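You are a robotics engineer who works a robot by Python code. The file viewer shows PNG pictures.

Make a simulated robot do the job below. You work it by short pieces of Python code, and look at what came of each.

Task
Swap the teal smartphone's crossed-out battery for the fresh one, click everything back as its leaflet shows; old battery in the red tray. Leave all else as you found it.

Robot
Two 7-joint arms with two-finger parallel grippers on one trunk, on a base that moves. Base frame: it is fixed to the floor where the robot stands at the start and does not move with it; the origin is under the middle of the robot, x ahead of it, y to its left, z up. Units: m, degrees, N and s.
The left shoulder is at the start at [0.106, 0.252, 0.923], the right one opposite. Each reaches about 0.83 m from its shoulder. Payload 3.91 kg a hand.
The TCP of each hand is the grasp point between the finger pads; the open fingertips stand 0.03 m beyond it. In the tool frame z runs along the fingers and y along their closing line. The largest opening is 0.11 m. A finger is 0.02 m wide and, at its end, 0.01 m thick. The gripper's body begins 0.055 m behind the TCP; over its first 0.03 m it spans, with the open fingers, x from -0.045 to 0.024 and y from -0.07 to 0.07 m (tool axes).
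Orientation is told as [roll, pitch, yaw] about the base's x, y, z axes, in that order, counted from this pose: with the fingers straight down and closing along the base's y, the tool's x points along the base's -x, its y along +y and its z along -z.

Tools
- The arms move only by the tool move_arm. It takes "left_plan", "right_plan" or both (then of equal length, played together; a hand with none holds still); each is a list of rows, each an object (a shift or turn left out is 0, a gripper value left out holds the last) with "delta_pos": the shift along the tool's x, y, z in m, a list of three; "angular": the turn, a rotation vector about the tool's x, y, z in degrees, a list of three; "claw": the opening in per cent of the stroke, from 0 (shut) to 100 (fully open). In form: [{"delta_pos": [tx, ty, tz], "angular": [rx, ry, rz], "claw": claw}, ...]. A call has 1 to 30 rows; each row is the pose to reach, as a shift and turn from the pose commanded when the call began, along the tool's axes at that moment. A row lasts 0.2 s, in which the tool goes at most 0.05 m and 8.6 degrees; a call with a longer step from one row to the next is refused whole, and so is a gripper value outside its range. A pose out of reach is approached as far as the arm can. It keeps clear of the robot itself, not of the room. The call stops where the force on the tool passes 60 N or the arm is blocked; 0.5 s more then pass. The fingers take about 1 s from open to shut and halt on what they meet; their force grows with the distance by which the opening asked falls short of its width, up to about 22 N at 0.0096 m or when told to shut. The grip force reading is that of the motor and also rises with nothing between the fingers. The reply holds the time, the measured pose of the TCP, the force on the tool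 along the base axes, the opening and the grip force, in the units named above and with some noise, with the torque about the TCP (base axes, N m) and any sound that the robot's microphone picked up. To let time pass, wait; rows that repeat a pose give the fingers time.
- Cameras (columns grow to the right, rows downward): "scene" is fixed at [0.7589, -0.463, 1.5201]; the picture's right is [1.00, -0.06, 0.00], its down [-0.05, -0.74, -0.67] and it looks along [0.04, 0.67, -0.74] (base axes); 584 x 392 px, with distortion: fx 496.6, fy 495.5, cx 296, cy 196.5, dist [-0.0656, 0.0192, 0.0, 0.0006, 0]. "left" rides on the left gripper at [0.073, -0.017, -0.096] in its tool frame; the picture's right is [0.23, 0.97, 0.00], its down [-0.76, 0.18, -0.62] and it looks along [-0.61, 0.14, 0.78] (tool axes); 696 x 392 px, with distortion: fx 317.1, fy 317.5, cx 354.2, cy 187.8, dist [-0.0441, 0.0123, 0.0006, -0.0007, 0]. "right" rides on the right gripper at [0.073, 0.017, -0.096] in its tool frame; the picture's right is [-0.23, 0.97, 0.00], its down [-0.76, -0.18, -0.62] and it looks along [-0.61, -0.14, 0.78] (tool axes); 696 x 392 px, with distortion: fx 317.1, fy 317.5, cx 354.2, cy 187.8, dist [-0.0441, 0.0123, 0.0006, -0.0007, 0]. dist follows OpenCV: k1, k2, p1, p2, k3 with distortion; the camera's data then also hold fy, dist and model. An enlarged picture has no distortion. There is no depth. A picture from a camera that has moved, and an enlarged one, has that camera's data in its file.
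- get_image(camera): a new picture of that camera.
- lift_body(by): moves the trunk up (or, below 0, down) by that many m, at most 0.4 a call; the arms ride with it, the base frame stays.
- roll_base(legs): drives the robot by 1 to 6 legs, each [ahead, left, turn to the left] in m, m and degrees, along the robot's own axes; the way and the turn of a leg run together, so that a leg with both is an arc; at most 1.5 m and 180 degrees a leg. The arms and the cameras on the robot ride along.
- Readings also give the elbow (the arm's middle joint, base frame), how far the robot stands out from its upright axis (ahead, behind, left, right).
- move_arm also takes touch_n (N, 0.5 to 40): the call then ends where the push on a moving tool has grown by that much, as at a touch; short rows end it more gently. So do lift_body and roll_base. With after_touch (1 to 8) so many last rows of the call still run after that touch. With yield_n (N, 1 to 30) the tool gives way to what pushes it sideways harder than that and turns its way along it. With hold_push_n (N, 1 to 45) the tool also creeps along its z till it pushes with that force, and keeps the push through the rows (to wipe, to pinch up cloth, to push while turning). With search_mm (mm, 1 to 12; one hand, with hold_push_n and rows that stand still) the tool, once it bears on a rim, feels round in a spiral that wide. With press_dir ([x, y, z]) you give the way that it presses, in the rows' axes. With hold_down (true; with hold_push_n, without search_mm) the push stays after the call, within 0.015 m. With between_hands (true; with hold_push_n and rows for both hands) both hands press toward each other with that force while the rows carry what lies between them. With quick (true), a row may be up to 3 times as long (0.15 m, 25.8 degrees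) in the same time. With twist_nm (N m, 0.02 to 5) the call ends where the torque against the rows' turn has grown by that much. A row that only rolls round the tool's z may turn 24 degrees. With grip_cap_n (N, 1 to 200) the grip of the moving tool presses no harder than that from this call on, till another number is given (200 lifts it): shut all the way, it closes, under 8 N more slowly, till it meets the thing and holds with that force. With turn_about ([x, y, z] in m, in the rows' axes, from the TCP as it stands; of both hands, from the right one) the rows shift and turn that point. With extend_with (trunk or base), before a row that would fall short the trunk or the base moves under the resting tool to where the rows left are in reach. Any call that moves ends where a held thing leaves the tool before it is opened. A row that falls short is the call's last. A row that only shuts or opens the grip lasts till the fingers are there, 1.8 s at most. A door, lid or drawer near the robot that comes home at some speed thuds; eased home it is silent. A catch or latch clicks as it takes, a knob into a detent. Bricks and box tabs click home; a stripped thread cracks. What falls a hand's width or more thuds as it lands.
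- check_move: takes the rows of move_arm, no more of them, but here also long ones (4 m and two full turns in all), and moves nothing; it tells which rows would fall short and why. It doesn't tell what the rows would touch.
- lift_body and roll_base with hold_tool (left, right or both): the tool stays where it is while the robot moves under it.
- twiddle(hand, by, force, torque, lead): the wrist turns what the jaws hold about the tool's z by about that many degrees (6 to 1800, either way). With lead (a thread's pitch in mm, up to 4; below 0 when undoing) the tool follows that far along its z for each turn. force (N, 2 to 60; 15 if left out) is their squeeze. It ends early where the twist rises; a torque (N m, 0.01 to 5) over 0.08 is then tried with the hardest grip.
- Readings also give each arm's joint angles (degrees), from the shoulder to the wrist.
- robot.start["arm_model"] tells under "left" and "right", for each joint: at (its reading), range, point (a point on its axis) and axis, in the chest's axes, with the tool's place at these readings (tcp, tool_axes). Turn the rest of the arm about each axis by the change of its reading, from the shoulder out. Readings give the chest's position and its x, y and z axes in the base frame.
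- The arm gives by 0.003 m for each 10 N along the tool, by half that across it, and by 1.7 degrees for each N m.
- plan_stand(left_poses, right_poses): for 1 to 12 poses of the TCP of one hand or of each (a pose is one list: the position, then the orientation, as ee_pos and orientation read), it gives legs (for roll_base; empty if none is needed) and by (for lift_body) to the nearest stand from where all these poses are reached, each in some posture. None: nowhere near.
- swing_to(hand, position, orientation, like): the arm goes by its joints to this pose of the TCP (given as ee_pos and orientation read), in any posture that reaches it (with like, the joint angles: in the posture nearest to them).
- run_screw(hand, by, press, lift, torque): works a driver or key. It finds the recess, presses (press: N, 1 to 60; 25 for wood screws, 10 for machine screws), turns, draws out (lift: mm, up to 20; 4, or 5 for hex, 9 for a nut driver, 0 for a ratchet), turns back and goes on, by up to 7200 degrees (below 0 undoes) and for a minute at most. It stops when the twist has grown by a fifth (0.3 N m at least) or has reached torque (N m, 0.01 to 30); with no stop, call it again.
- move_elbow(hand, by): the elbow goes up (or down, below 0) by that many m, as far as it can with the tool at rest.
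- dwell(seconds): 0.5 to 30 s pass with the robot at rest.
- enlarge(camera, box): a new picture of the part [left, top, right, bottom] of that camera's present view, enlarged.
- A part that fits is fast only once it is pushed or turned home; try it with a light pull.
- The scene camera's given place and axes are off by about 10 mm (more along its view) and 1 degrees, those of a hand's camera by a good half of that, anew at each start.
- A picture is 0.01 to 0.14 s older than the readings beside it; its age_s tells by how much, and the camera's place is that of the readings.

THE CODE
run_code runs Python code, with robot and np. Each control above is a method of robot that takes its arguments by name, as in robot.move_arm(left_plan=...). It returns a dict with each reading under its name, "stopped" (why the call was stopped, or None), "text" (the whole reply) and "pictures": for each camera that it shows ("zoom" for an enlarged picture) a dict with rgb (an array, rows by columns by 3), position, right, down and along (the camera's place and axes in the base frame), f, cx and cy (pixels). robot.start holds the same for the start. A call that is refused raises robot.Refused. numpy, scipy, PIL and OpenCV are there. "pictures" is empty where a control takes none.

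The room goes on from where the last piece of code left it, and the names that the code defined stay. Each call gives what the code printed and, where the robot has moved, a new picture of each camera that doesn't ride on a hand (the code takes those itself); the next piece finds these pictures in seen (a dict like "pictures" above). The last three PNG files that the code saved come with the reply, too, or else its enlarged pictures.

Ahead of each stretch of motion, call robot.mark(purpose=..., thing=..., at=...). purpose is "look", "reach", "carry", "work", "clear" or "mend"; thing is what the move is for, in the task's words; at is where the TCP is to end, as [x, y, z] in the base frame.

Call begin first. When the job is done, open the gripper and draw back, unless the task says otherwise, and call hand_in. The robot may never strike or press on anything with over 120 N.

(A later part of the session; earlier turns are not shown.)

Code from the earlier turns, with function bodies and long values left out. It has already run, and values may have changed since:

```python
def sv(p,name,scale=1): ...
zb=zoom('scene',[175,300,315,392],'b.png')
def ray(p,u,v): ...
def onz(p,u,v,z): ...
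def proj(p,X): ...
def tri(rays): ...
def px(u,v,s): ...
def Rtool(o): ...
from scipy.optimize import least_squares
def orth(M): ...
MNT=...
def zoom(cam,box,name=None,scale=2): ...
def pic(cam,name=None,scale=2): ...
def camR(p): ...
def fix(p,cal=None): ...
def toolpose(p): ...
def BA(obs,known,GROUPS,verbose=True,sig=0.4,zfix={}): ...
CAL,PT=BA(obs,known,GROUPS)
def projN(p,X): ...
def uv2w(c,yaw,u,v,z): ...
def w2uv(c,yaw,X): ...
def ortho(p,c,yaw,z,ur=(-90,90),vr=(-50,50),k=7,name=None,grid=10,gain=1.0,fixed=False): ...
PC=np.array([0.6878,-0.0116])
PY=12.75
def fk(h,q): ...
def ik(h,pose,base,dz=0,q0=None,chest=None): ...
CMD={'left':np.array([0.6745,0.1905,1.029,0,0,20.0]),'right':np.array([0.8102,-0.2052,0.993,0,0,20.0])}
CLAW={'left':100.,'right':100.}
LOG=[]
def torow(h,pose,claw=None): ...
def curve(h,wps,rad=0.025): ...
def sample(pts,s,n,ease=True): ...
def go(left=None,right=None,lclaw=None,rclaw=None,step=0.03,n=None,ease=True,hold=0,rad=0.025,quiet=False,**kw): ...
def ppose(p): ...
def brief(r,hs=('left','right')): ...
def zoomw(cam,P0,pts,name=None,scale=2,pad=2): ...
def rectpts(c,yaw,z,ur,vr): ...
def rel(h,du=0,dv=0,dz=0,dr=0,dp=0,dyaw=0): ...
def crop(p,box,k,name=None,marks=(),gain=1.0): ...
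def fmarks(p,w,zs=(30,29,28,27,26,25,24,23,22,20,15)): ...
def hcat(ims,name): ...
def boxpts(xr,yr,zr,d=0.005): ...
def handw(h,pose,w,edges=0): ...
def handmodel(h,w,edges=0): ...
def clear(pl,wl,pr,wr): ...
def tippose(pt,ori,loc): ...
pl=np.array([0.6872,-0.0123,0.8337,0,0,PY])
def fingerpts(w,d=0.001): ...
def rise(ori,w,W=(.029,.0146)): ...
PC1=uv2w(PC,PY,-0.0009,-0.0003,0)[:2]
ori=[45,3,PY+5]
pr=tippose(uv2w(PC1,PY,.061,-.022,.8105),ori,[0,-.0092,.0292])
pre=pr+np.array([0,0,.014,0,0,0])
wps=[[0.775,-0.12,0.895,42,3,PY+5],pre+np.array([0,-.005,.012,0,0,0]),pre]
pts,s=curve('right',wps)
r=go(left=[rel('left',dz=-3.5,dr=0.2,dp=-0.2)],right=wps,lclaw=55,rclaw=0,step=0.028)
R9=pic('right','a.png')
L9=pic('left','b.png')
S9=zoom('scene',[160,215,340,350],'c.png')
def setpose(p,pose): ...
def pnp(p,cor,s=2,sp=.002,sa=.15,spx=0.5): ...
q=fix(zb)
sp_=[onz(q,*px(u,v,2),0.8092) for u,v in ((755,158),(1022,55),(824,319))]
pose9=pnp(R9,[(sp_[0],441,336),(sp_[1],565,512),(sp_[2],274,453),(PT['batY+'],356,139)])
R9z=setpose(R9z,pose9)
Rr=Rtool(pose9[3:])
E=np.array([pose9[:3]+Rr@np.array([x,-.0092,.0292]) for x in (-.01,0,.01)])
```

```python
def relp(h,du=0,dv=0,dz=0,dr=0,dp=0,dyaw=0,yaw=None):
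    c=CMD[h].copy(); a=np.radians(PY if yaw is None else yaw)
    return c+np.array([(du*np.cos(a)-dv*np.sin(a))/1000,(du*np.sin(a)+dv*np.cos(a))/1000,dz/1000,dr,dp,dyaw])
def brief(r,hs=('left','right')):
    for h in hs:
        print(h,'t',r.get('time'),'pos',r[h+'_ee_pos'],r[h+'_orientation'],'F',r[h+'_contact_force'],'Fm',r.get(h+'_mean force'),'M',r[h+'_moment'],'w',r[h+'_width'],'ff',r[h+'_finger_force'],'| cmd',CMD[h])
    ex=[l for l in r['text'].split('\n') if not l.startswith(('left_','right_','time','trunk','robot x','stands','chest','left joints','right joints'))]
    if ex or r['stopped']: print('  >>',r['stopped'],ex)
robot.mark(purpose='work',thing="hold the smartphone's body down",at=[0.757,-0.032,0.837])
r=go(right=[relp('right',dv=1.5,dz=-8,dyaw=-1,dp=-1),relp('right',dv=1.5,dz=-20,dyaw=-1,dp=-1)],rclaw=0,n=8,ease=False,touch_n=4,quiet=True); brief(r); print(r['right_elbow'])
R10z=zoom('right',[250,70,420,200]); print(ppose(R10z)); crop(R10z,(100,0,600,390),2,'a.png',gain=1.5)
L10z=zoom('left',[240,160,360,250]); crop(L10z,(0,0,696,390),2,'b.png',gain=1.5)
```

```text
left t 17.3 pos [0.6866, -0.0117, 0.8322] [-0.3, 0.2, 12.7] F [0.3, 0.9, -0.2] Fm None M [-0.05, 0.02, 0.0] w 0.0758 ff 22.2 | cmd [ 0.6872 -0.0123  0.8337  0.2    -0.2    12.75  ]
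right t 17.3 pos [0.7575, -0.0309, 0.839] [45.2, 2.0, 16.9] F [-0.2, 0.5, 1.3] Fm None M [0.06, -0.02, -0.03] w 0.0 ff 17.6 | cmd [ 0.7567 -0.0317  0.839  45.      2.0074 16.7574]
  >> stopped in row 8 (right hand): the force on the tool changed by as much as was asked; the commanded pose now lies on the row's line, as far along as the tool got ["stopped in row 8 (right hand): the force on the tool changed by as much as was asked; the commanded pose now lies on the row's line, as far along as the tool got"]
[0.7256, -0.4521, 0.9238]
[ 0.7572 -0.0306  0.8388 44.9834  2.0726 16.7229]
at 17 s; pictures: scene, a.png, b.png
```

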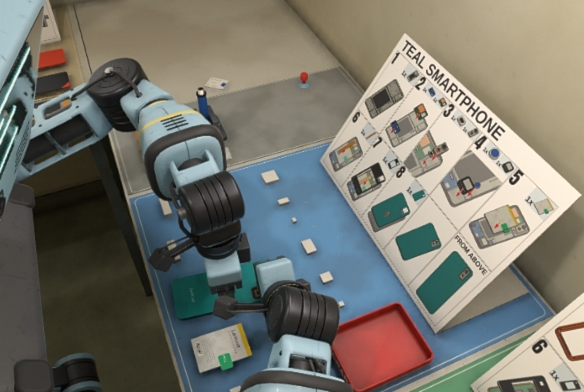

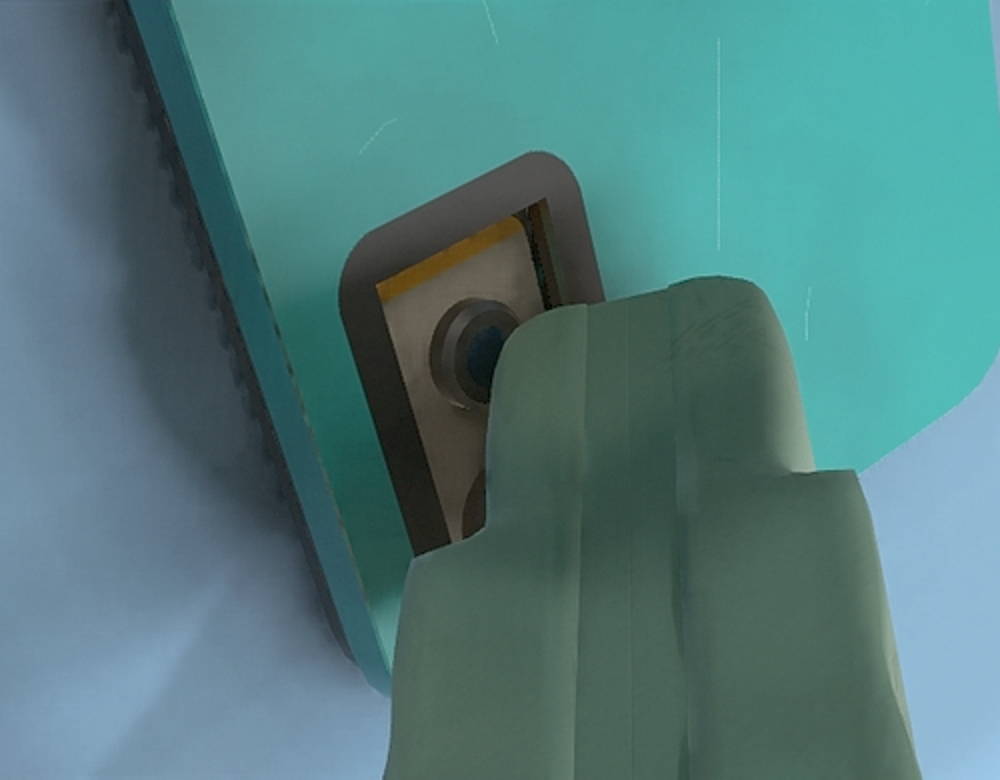

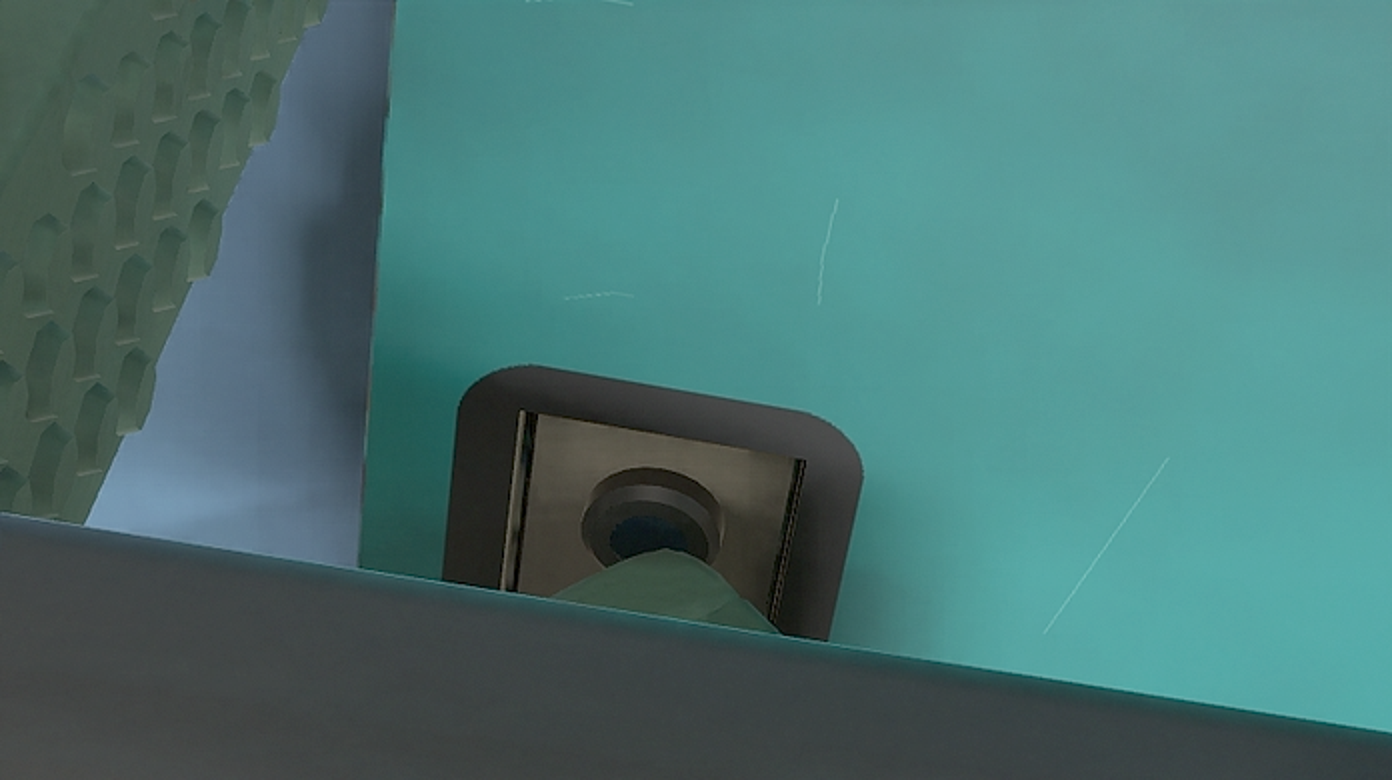

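```python
def downdir(h): return [float(x) for x in Rtool(CMD[h][3:]).T@np.array([0,0,-1.])]
def holddown(h,N,rows=3,claw=None,hd=True):
    kw={'hold_down':True} if hd else {}
    r=robot.move_arm(**{h+'_plan':[{'delta_pos':[0,0,0],'claw':float(CLAW[h] if claw is None else claw)}]*rows},hold_push_n=N,press_dir=downdir(h),**kw); LOG.append(r); brief(r); return r
r=holddown('right',14)
robot.mark(purpose='work',thing="smartphone's back cover",at=[0.6872,-0.0122,0.838])
r=go(left=[rel('left',dz=4)],lclaw=55,n=4,ease=False,hold=2,quiet=True); brief(r)
R11z=zoom('right',[200,0,420,200]); print(ppose(R11z)); crop(R11z,(100,0,600,390),2,'a.png',gain=1.5)
L11z=zoom('left',[240,0,540,250],'b.png')
S11=zoom('scene',[160,245,290,330],'c.png')
```

```text
left t 18.1 pos [0.6866, -0.0117, 0.8322] [-0.3, 0.2, 12.8] F [2.2, 0.8, -0.3] Fm [1.39, 0.27, -0.82] M [-0.02, 0.06, 0.0] w 0.0758 ff 22.2 | cmd [ 0.6872 -0.0123  0.8337  0.2    -0.2    12.75  ]
right t 18.1 pos [0.7577, -0.0307, 0.8387] [45.7, 1.7, 16.9] F [-1.5, -0.4, 12.4] Fm [0.02, -0.79, 8.16] M [0.17, 0.08, -0.02] w 0.0 ff 17.3 | cmd [ 0.7567 -0.0317  0.839  45.      2.0074 16.7574]
left t 20.1 pos [0.6885, -0.0111, 0.8366] [-0.2, 0.2, 12.8] F [0.0, 0.5, -0.5] Fm [-0.09, 0.2, -0.44] M [0.01, 0.02, 0.06] w 0.0758 ff 22.5 | cmd [ 0.6872 -0.0123  0.8377  0.2    -0.2    12.75  ]
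right t 20.1 pos [0.7578, -0.0307, 0.8385] [45.8, 1.7, 16.9] F [-0.5, -1.5, 14.3] Fm [-0.46, -0.43, 13.63] M [0.16, 0.07, 0.04] w 0.0 ff 17.0 | cmd [ 0.7567 -0.0317  0.839  45.      2.0074 16.7574]
  >> None ['heard: pop']
[ 0.7571 -0.0304  0.8391 45.8265  1.6676 16.9213]
at 20 s; pictures: scene, a.png, b.png, c.png
```

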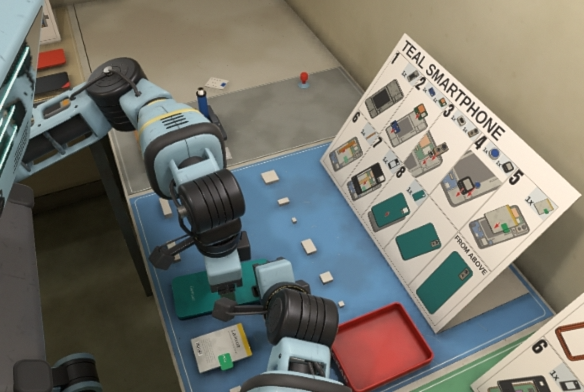

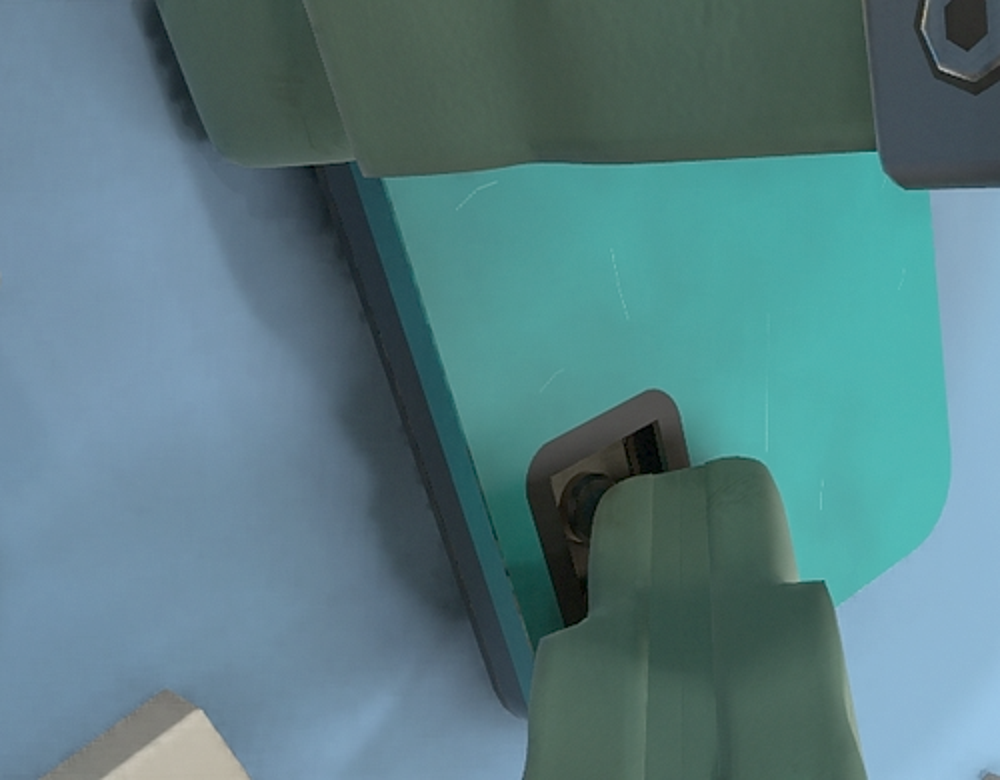

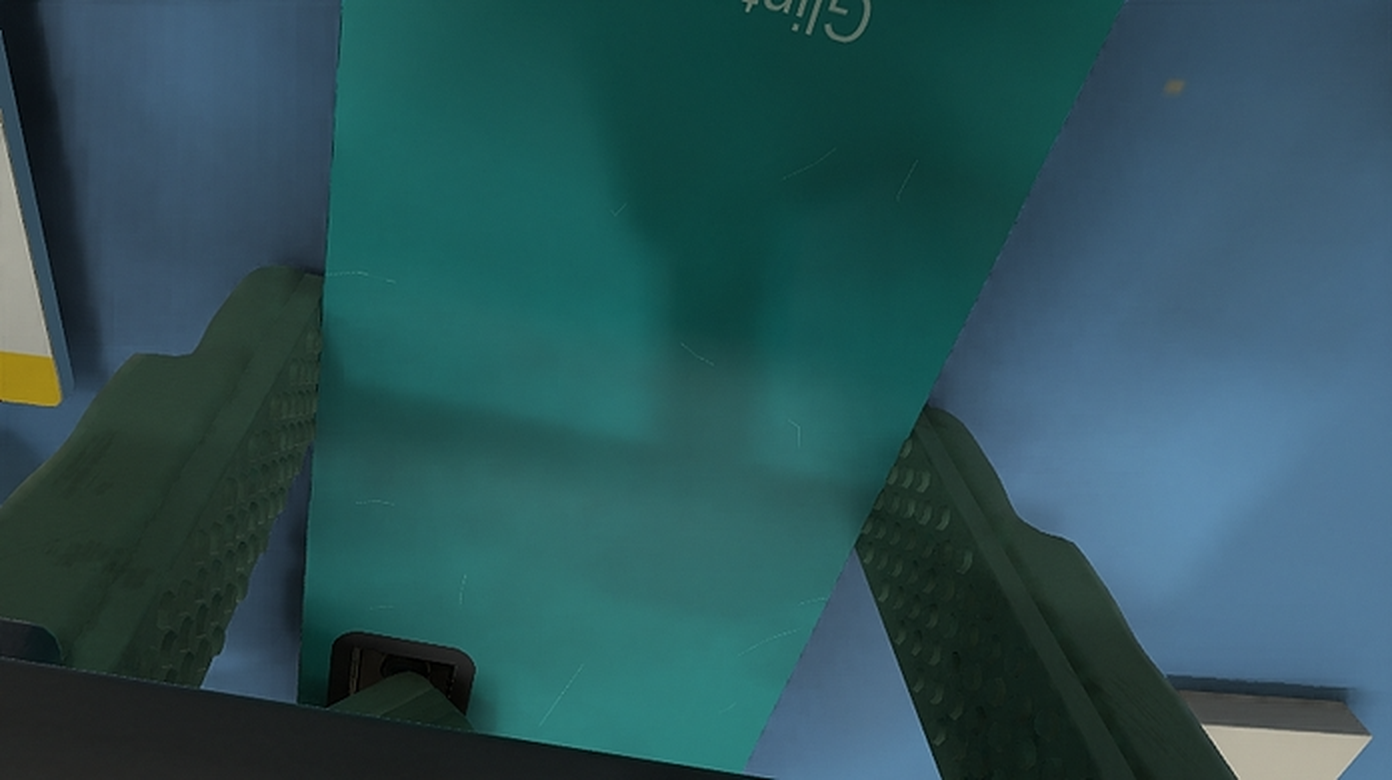

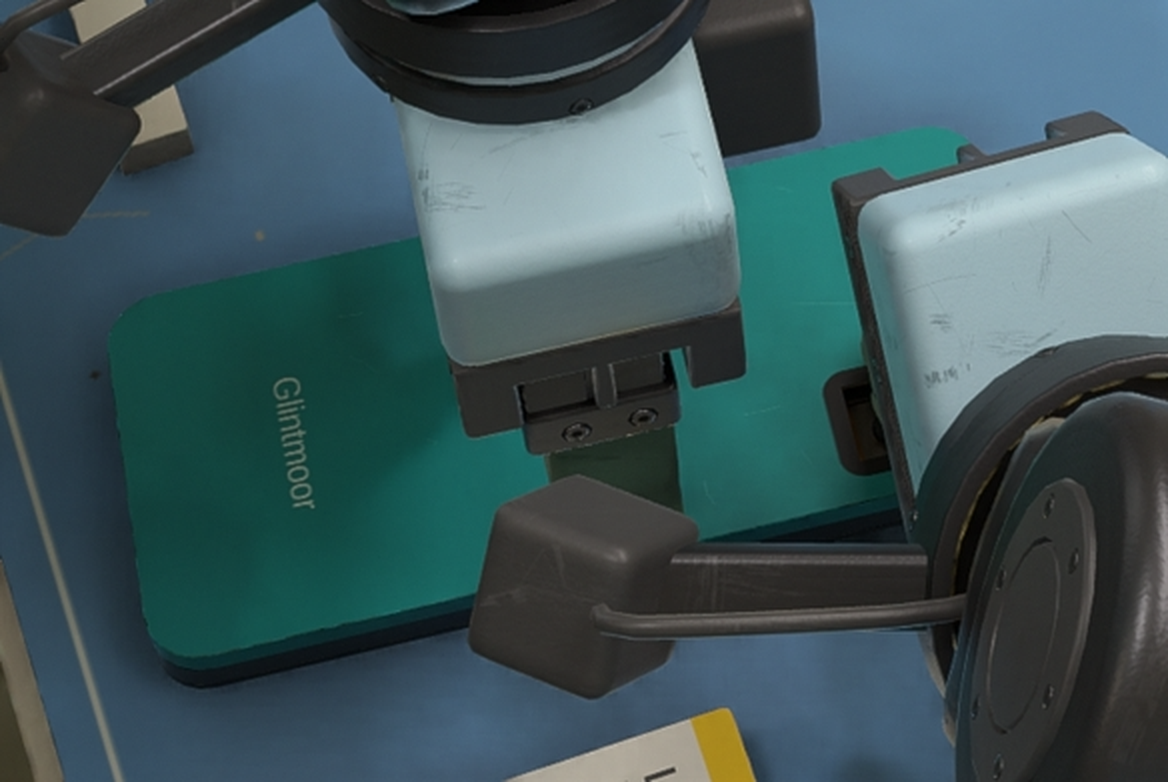

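```python
def seq(h,wps,n,claw,pre=0,post=0,ease=True,rad=0.025,claw_from=0):
    ps=[CMD[h].copy()]*pre+list(sample(*curve(h,wps,rad),n,ease)); ps+=[ps[-1]]*post
    return [(p,claw if i>=claw_from else CLAW[h]) for i,p in enumerate(ps)]
def play(left=None,right=None,chk=False,**kw):
    W={h:list(w) for h,w in (('left',left),('right',right)) if w is not None}; n=max(len(w) for w in W.values())
    for h in W: W[h]+=[W[h][-1]]*(n-len(W[h]))
    if chk:
        g=lambda h,i:(W[h][i] if h in W else (CMD[h],CLAW[h]))
        print([clear(g('left',i)[0],g('left',i)[1]*.0011+.012,g('right',i)[0],g('right',i)[1]*.0011) for i in range(n)]); return
    r=robot.move_arm(**{h+'_plan':[torow(h,p,c) for p,c in W[h]] for h in W},**kw); LOG.append(r)
    for h in W:
        CMD[h]=np.array(W[h][-1][0],float) if not r['stopped'] else np.r_[r[h+'_ee_pos'],r[h+'_orientation']]; CLAW[h]=W[h][-1][1]
    brief(r); return r
CMD['right']=np.array([0.7572,-0.0308,0.8357,45,2,16.8])   # includes the 3 mm of the push
CMD['left']=np.array([0.6876,-0.0113,0.8370,-0.2,0.1,12.8])
COV=np.array([0.6124,0.1897]); RY=20.6
robot.mark(purpose='carry',thing="smartphone's back cover",at=[COV[0],COV[1],0.836])
Rs=seq('right',[relp('right',dz=24),relp('right',du=8,dv=-85,dz=32)],7,0,rad=.008)
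Ls=seq('left',[relp('left',dz=30),[COV[0],COV[1],0.867,0,0,RY],[COV[0],COV[1],0.843,0,0,RY]],13,55,pre=4,rad=.015)
r=play(Ls,Rs)
L12=pic('left','a.png',1.6); print(ppose(L12))
S12=zoom('scene',[160,245,290,330],'b.png')
ortho(S12,PC,PY,0.8095,name='c.png',gain=1.6)
```

```text
left t 23.9 pos [0.6129, 0.1902, 0.8419] [0.0, 0.1, 20.5] F [0.6, 1.2, -0.6] Fm None M [0.02, 0.01, 0.02] w 0.0758 ff 21.9 | cmd [ 0.6124  0.1897  0.843   0.      0.     20.6   ]
right t 23.9 pos [0.7829, -0.1105, 0.8602] [45.0, 2.1, 16.9] F [-0.1, 0.1, -0.1] Fm None M [-0.01, -0.04, 0.0] w 0.0 ff 16.6 | cmd [ 0.7838 -0.1119  0.8677 45.      2.     16.8   ]
[ 0.6134  0.1897  0.8424 -0.0162 -0.0424 20.5788]
at 24 s; pictures: scene, a.png, b.png, c.png
```

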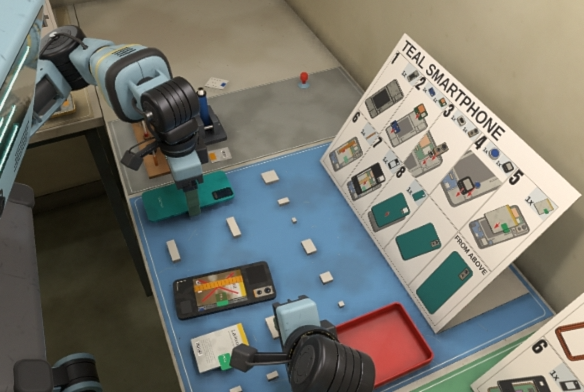

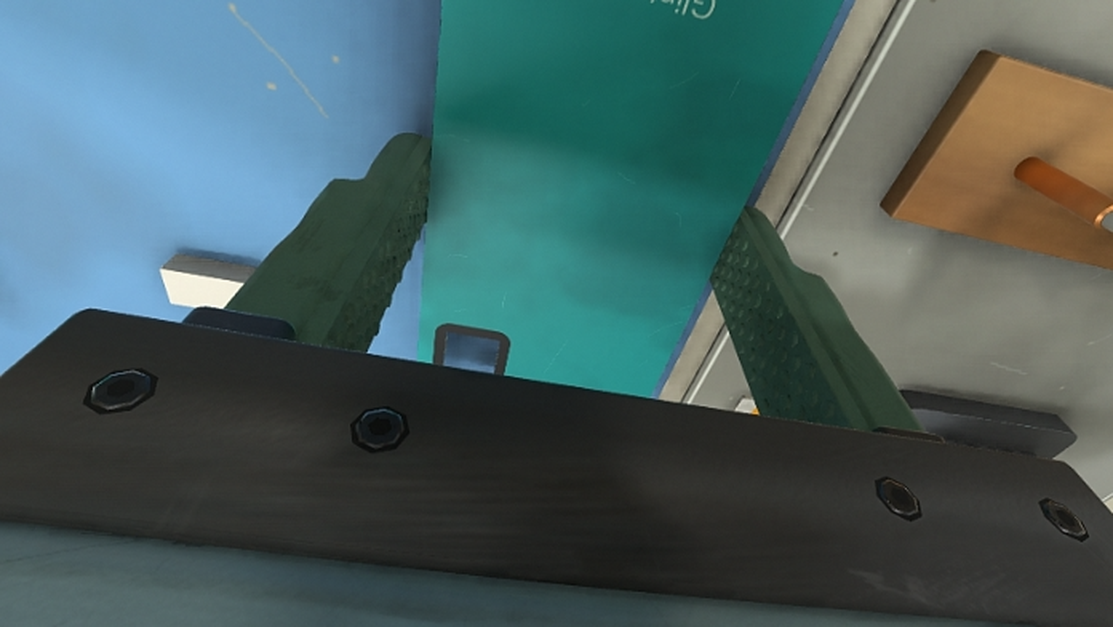

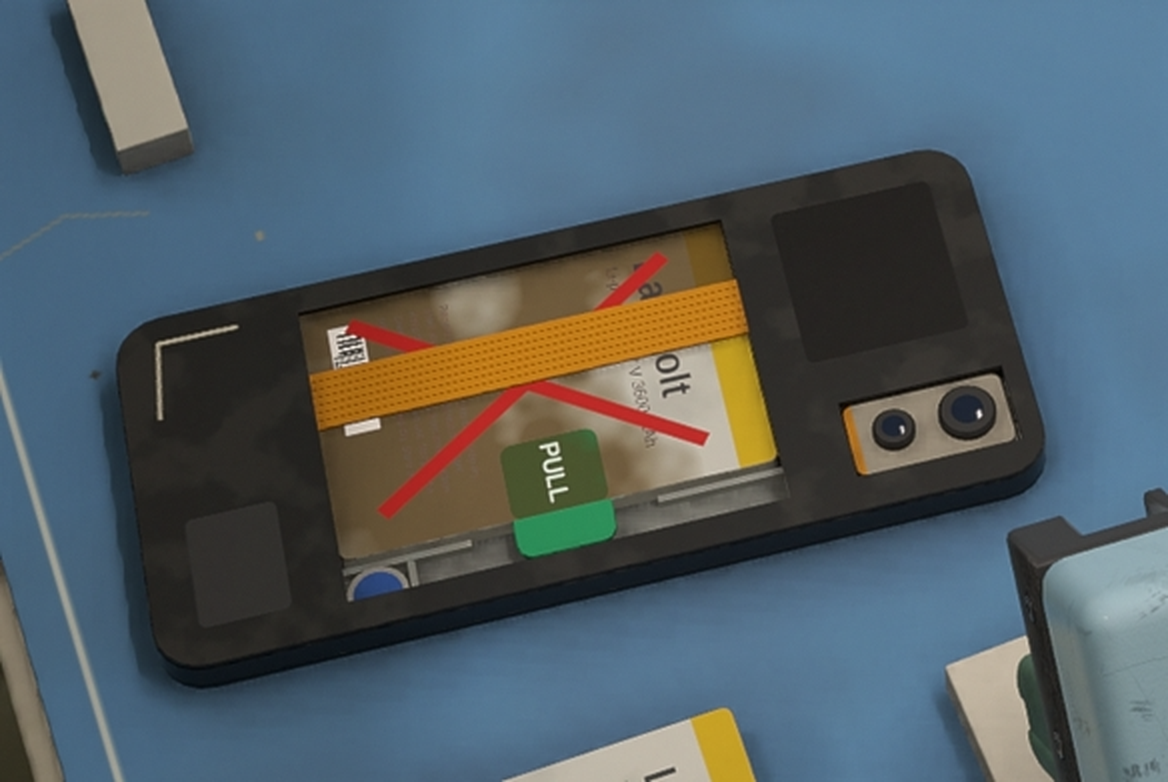

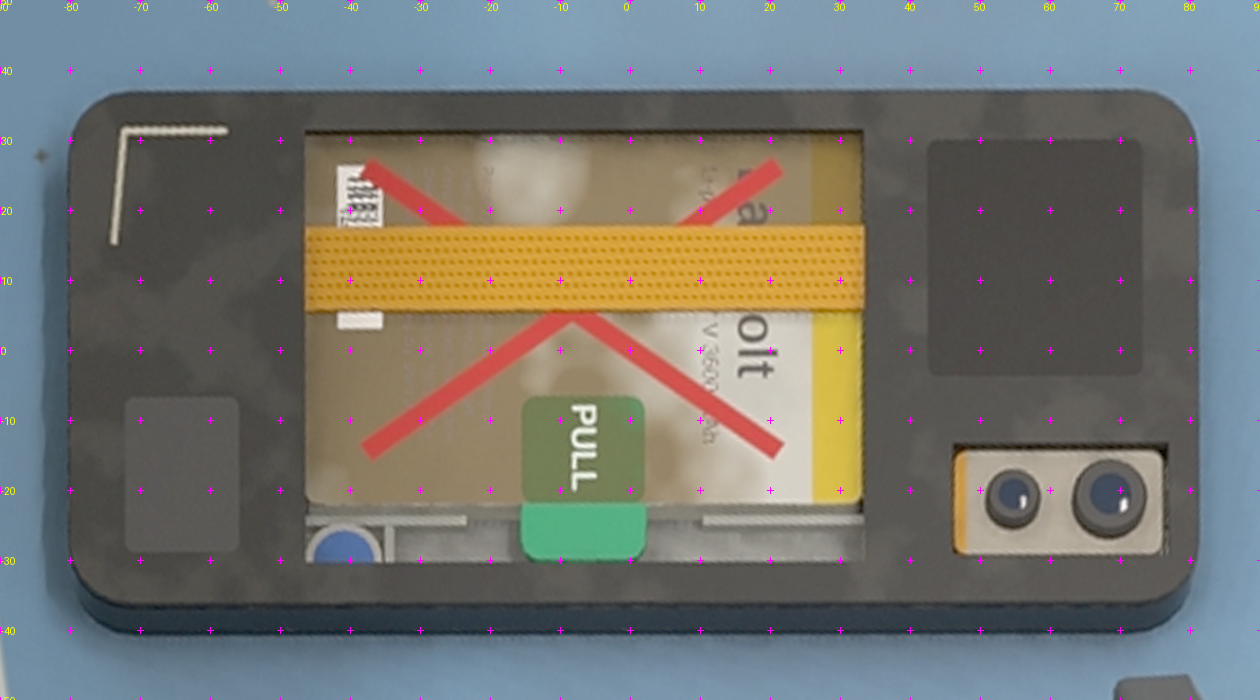

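```python
CMD['right']=np.array([0.7829,-0.1105,0.8602,45,2.05,16.85])
r=go(left=[rel('left',dz=-9)],lclaw=55,n=5,ease=False,touch_n=2)
L13=pic('left'); L13z=zoom('left',[240,0,540,250]); print(ppose(L13))
R13=pic('right','a.png',1.6); print(ppose(R13))
z1=zoom('scene',[168,285,215,325]); crop(z1,(0,0,584,391),2,'b.png',gain=2.6)
z2=zoomw('right',R13,rectpts(PC,PY,.806,(30,85),(-42,-20))); crop(z2,(0,0,696,390),2,'c.png',gain=2.2)
```

```text
left t 25.5 pos [0.6123, 0.1907, 0.8369] [0.0, 0.1, 20.5] F [0.7, 0.6, 0.8] Fm None M [0.0, 0.03, -0.01] w 0.0758 ff 22.0 | cmd [ 0.6124  0.1897  0.8369  0.      0.     20.6   ]
  >> stopped in row 5 (left hand): the force on the tool changed by as much as was asked; the commanded pose now lies on the row's line, as far along as the tool got ["stopped in row 5 (left hand): the force on the tool changed by as much as was asked; the commanded pose now lies on the row's line, as far along as the tool got"]
[ 0.6125  0.1904  0.836  -0.0269  0.1638 20.6062]
[ 0.7837 -0.1099  0.8616 45.0116  2.1779 16.8538]
at 26 s; pictures: scene, a.png, b.png, c.png
```

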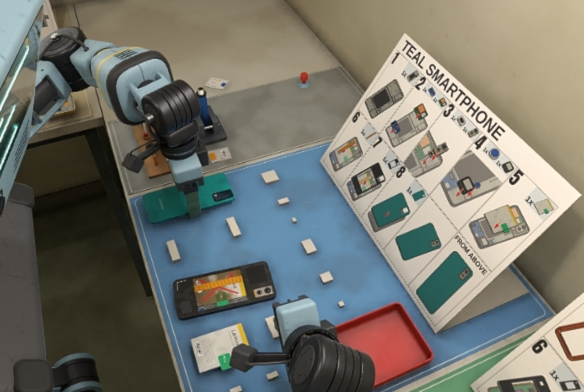

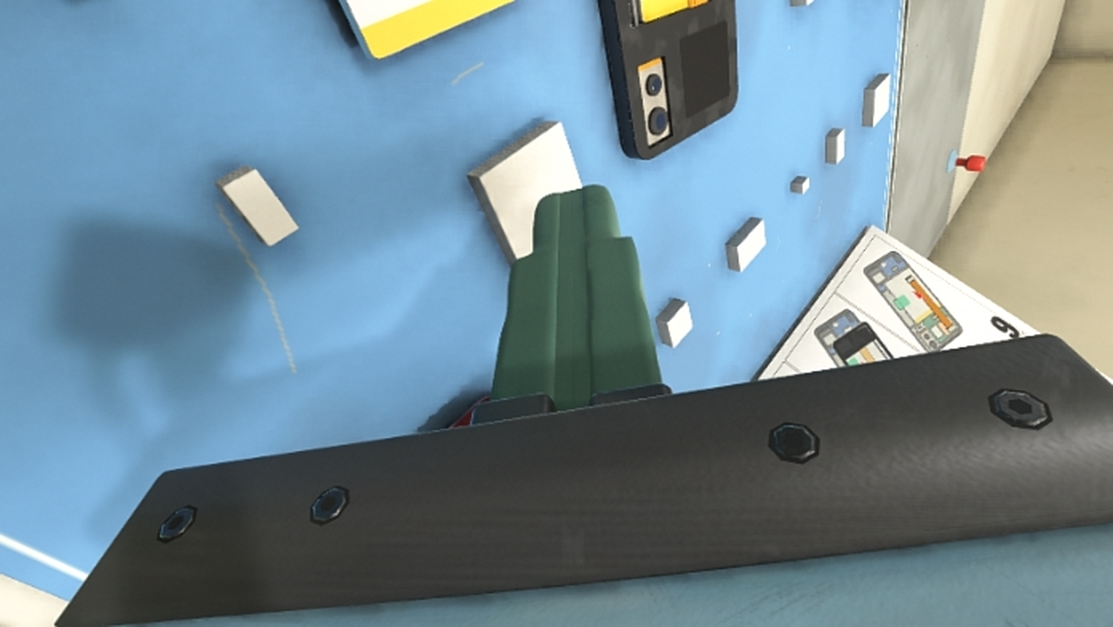

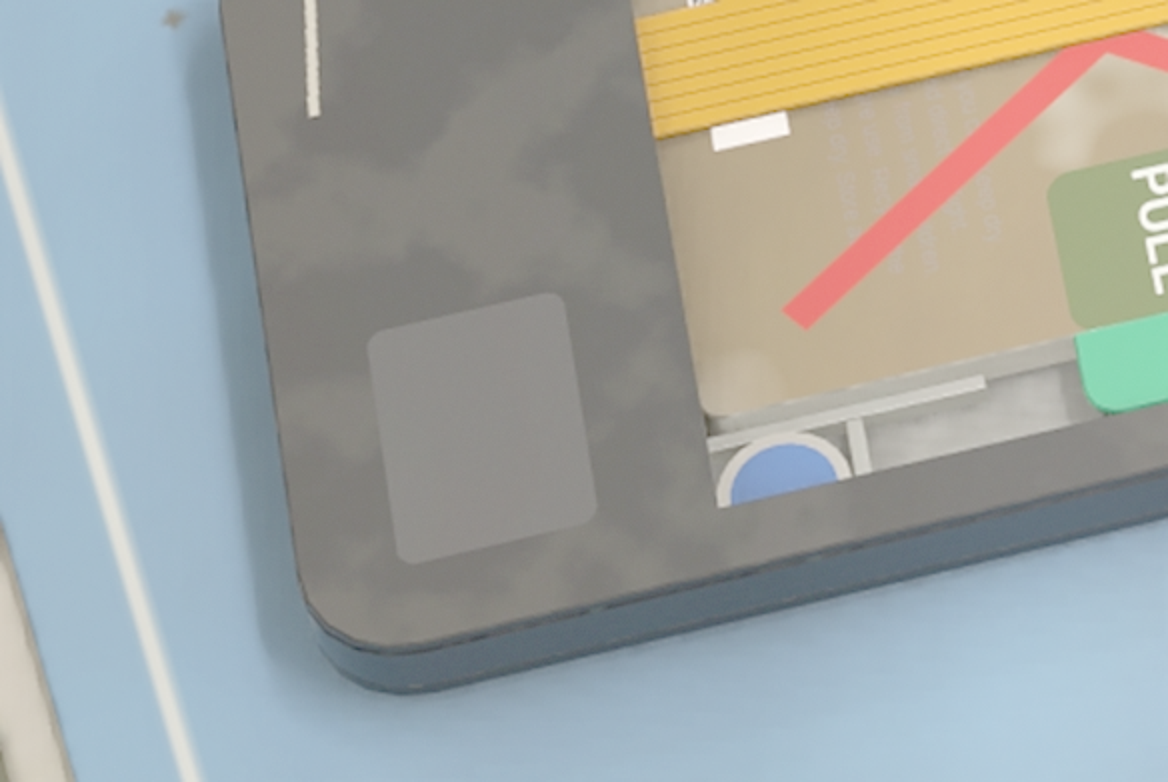

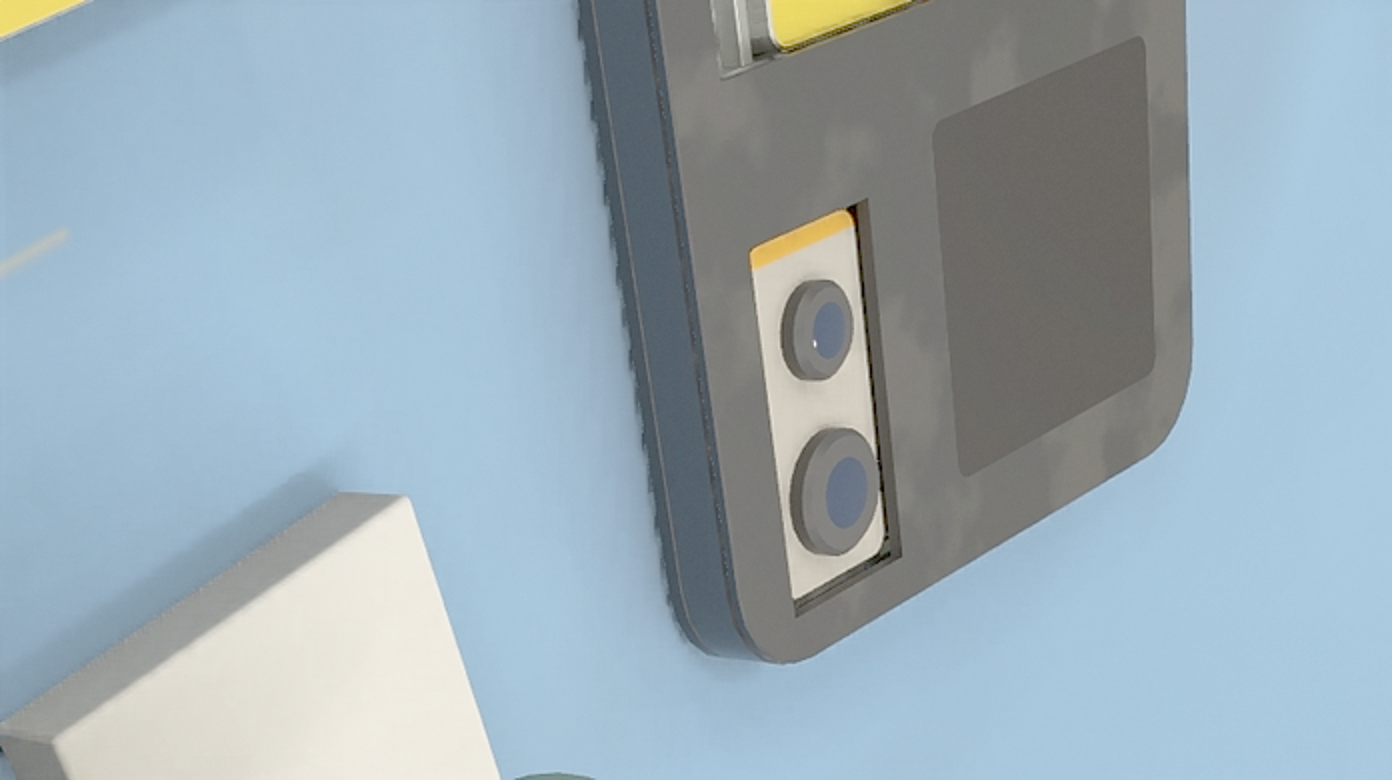

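```python
z3=zoom('right',[365,45,445,105]); print(z3['f'],z2['f']); crop(z3,(130,130,430,390),4,'a.png',gain=2.4)
ortho(z3,PC,PY,0.8097,ur=(45,90),vr=(-50,-10),k=24,grid=5,name='b.png',gain=2.4)
z4=zoom('scene',[345,155,395,205]); print(z4['f']); crop(z4,(100,40,480,391),3,'c.png',gain=1.4)
```

```text
2006.6 1105.3
3869.1
at 26 s; pictures: a.png, b.png, c.png
```

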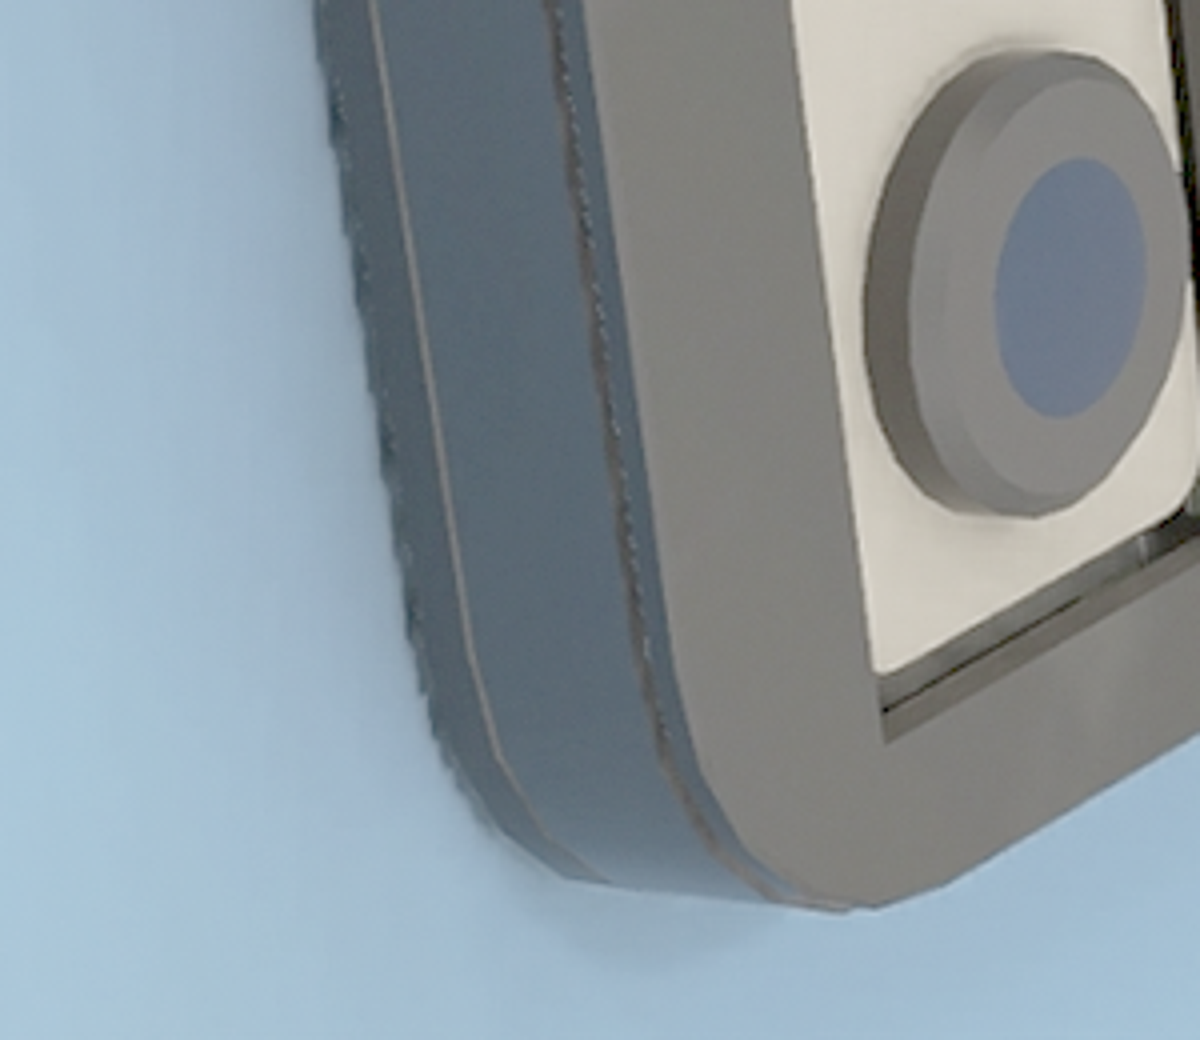

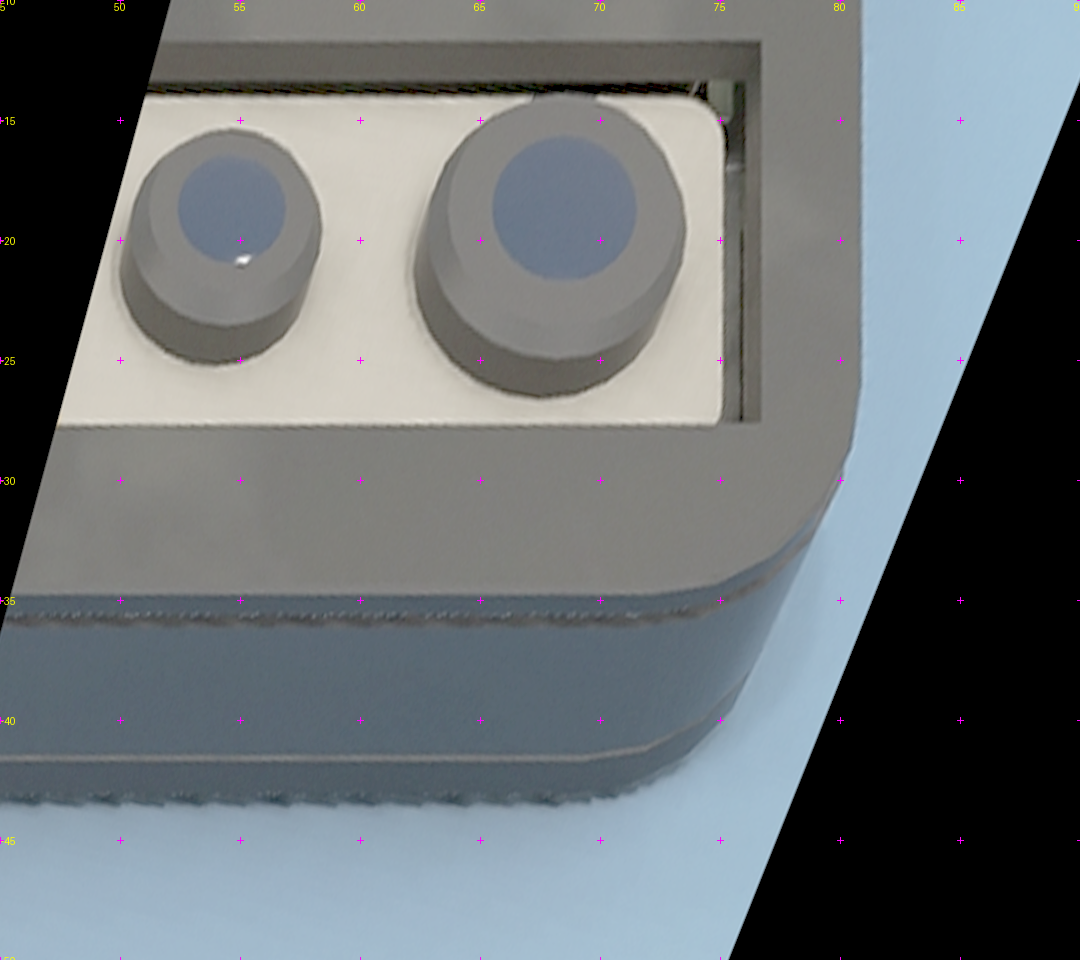

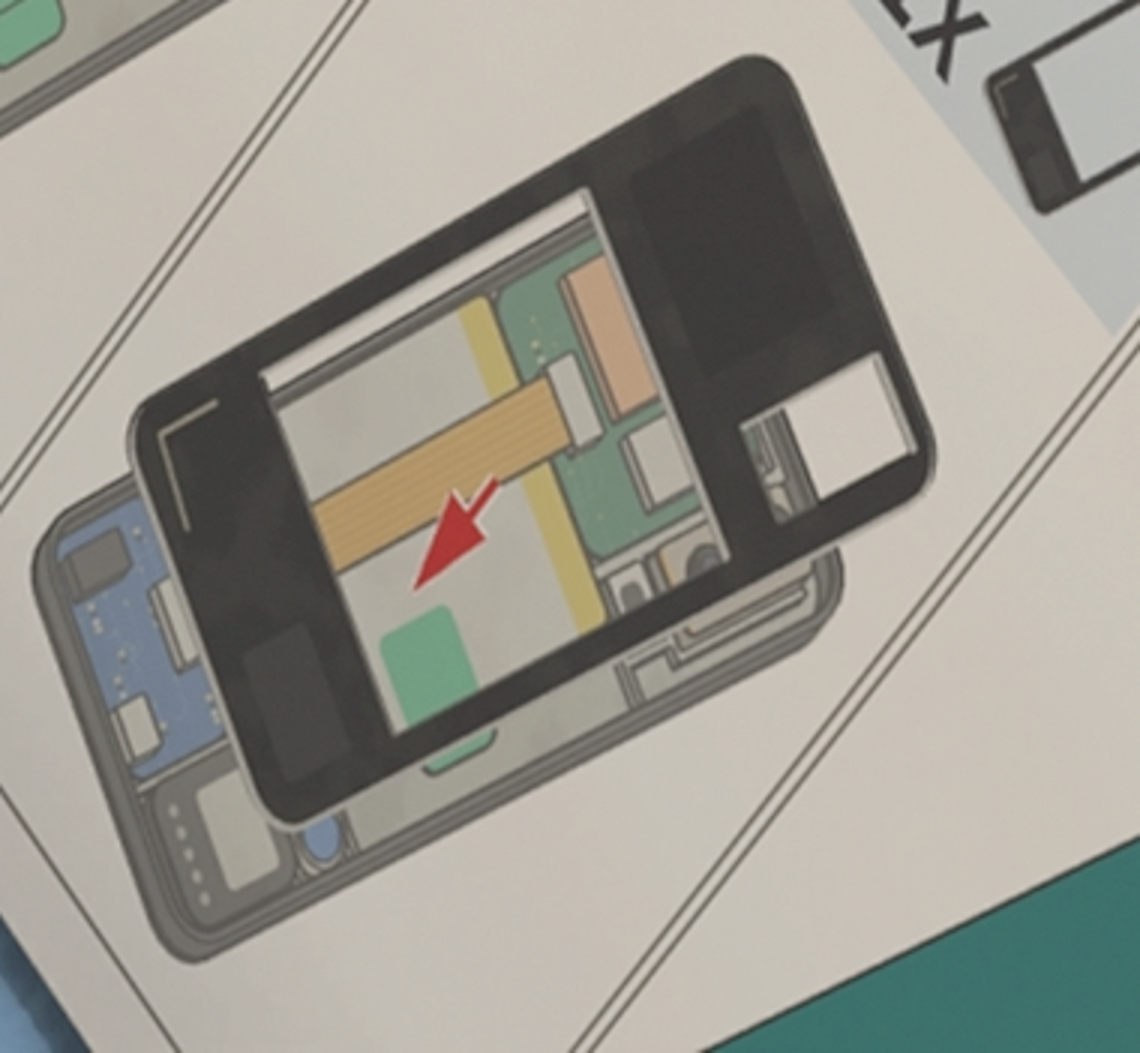

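```python
from scipy.ndimage import map_coordinates, gaussian_filter1d
def samp(p,X,fixed=False):
    m=projN(p if fixed else fix(p),X); H,W=p['rgb'].shape[:2]
    ok=(m[...,0]>1)&(m[...,0]<W-2)&(m[...,1]>1)&(m[...,1]<H-2)
    return np.stack([map_coordinates(p['rgb'][...,c].astype(float),[m[...,1],m[...,0]],order=1) for c in range(3)],-1),ok
def edge(p,c,yaw,z,ax,val,rng,w=1.5,sign=0,n=12,sm=0.12,wt=None):
    # ax='v': the edge lies at v=val and runs over u in rng; returns points (u,v) in mm
    t=np.linspace(rng[0],rng[1],n*8); d=np.arange(-w,w,0.02); T,D=np.meshgrid(t,val+d,indexing='ij')
    U,V=(T,D) if ax=='v' else (D,T)
    I,ok=samp(p,uv2w(c,yaw,U/1000,V/1000,z)); I=I.reshape(n,8,len(d),3).mean(1); ok=ok.reshape(n,-1).all(1); t=t.reshape(n,8).mean(1)
    G=gaussian_filter1d(I,sm/0.02,axis=1,order=1)
    g=np.linalg.norm(G,axis=2) if sign==0 else sign*(G@np.array(wt if wt is not None else [1,1,1.]))
    o=[]
    for i in range(n):
        if not ok[i]: continue
        k=g[i].argmax(); a=b=k
        while a>0 and g[i,a-1]>.6*g[i,k]: a-=1
        while b<len(d)-1 and g[i,b+1]>.6*g[i,k]: b+=1
        ww=g[i,a:b+1]-.6*g[i,k]; o.append((t[i],val+(d[a:b+1]*ww).sum()/max(ww.sum(),1e-9)))
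    o=np.array(o)
    return o if ax=='v' or len(o)==0 else o[:,::-1]
def eline(p,c,yaw,z,ax,val,rng,lab='',**k):
    o=edge(p,c,yaw,z,ax,val,rng,**k)
    if len(o)<3: print(lab,'not seen'); return None
    t,e=(o[:,0],o[:,1]) if ax=='v' else (o[:,1],o[:,0]); keep=np.ones(len(t),bool)
    for _ in range(3):
        f=np.polyfit(t[keep],e[keep],1); rr=e-np.polyval(f,t); keep=abs(rr)<=max(2.5*np.median(abs(rr))*1.48,0.02)
    ang=np.degrees(f[0])*(1 if ax=='v' else -1); m=np.polyval(f,t.mean())
    print(f'{lab} {ax}={m:.2f} at {t.mean():.0f}  ang {ang:.2f} sd {rr[keep].std():.3f} n{keep.sum()}'); return m,ang,t.mean()
ZF=0.8094
S13=zoom('scene',[168,255,282,325])
for a in (('v',37,(-68,68)),('v',-36.2,(-68,68)),('u',-80.2,(-25,25)),('u',81.2,(-25,25)),('v',31.5,(-44,30)),('v',-30.2,(5,30)),('u',-46.4,(-20,28)),('u',33.4,(-20,28)),('v',17.8,(-44,30)),('v',5.7,(-44,30))):
    eline(S13,PC,PY,ZF,*a,w=0.8)
```

```text
v=37.24 at 0  ang 0.10 sd 0.023 n12
 v=-35.94 at 0  ang 0.08 sd 0.025 n12
 u=-80.43 at -0  ang 0.16 sd 0.025 n12
 u=81.27 at -0  ang 0.15 sd 0.010 n12
 v=31.31 at -7  ang -0.06 sd 0.327 n12
 v=-30.12 at 18  ang 0.10 sd 0.011 n12
 u=-46.48 at 4  ang 0.13 sd 0.012 n11
 u=33.07 at 4  ang -0.25 sd 0.200 n12
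 v=17.86 at -7  ang -0.32 sd 0.197 n12
 v=5.71 at -7  ang 0.11 sd 0.261 n12
at 26 s; pictures: 102_zoom.png
```

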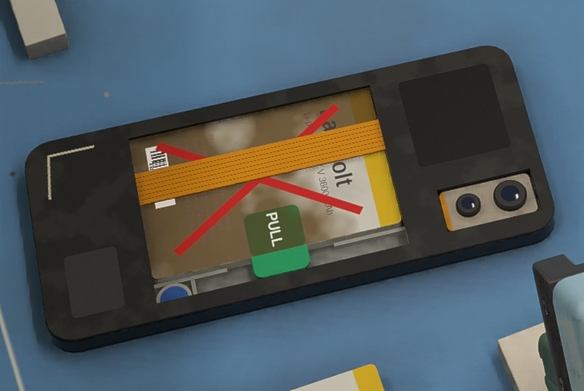

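```python
COVGRIP=ppose(L13)
P2=uv2w(PC,PY,.00042,.00065,0)[:2]; Y2=12.86
tl=np.r_[uv2w(P2,Y2,-.035,-.0005,ZF+.036),0,0,Y2]
ori=[45,8,Y2+7]
pr=tippose(uv2w(P2,Y2,.018,-.008,.8075),ori,[0,-.01,.03]); pre=pr+np.array([0,0,.012,0,0,0])
CMD['left']=np.array([0.6125,0.1904,0.8364,-0.02,0.1,20.55])
Ls=seq('left',[rel('left')],1,78)+seq('left',[rel('left',dz=28),tl+[0,0,.02,0,0,0],tl],12,78,rad=.015)
Ls=[(p,78 if i<5 else 58) for i,(p,c) in enumerate(Ls)]
Rs=seq('right',[pre+[0,0,.012,0,0,0],pre],7,0,pre=6,rad=.012)
play(Ls[-4:],Rs[-4:],chk=True); print(clear(tl-[0,0,.006,0,0,0],.077,pr,0))
robot.mark(purpose='reach',thing="smartphone's inner frame",at=[float(x) for x in tl[:3]])
r=play(Ls,Rs)
L14=pic('left','a.png',2); print(ppose(L14))
R14=pic('right','b.png',2); print(ppose(R14))
```

```text
[(47, 'body', 'body', 56), (28, 'body', 'body', 55), (8, 'box', 'body', 52), (6, 'box', 'body', 42)]
(6, 'box', 'body', 30)
left t 28.8 pos [0.6557, -0.0191, 0.8451] [0.1, 0.1, 13.0] F [-0.2, -0.4, 0.2] Fm None M [-0.03, -0.01, -0.01] w 0.0638 ff 0.1 | cmd [ 0.6541 -0.0192  0.8454  0.      0.     12.86  ]
right t 28.8 pos [0.7149, -0.0282, 0.8484] [45.0, 7.9, 20.0] F [0.5, -0.2, -0.1] Fm None M [0.03, 0.01, 0.01] w 0.0 ff 17.2 | cmd [ 0.7159 -0.0266  0.8475 45.      8.     19.86  ]
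[ 0.6582 -0.0194  0.846   0.1507 -0.074  13.1953]
[ 0.7146 -0.0274  0.8477 44.8801  7.9799 19.7532]
at 29 s; pictures: scene, a.png, b.png
```

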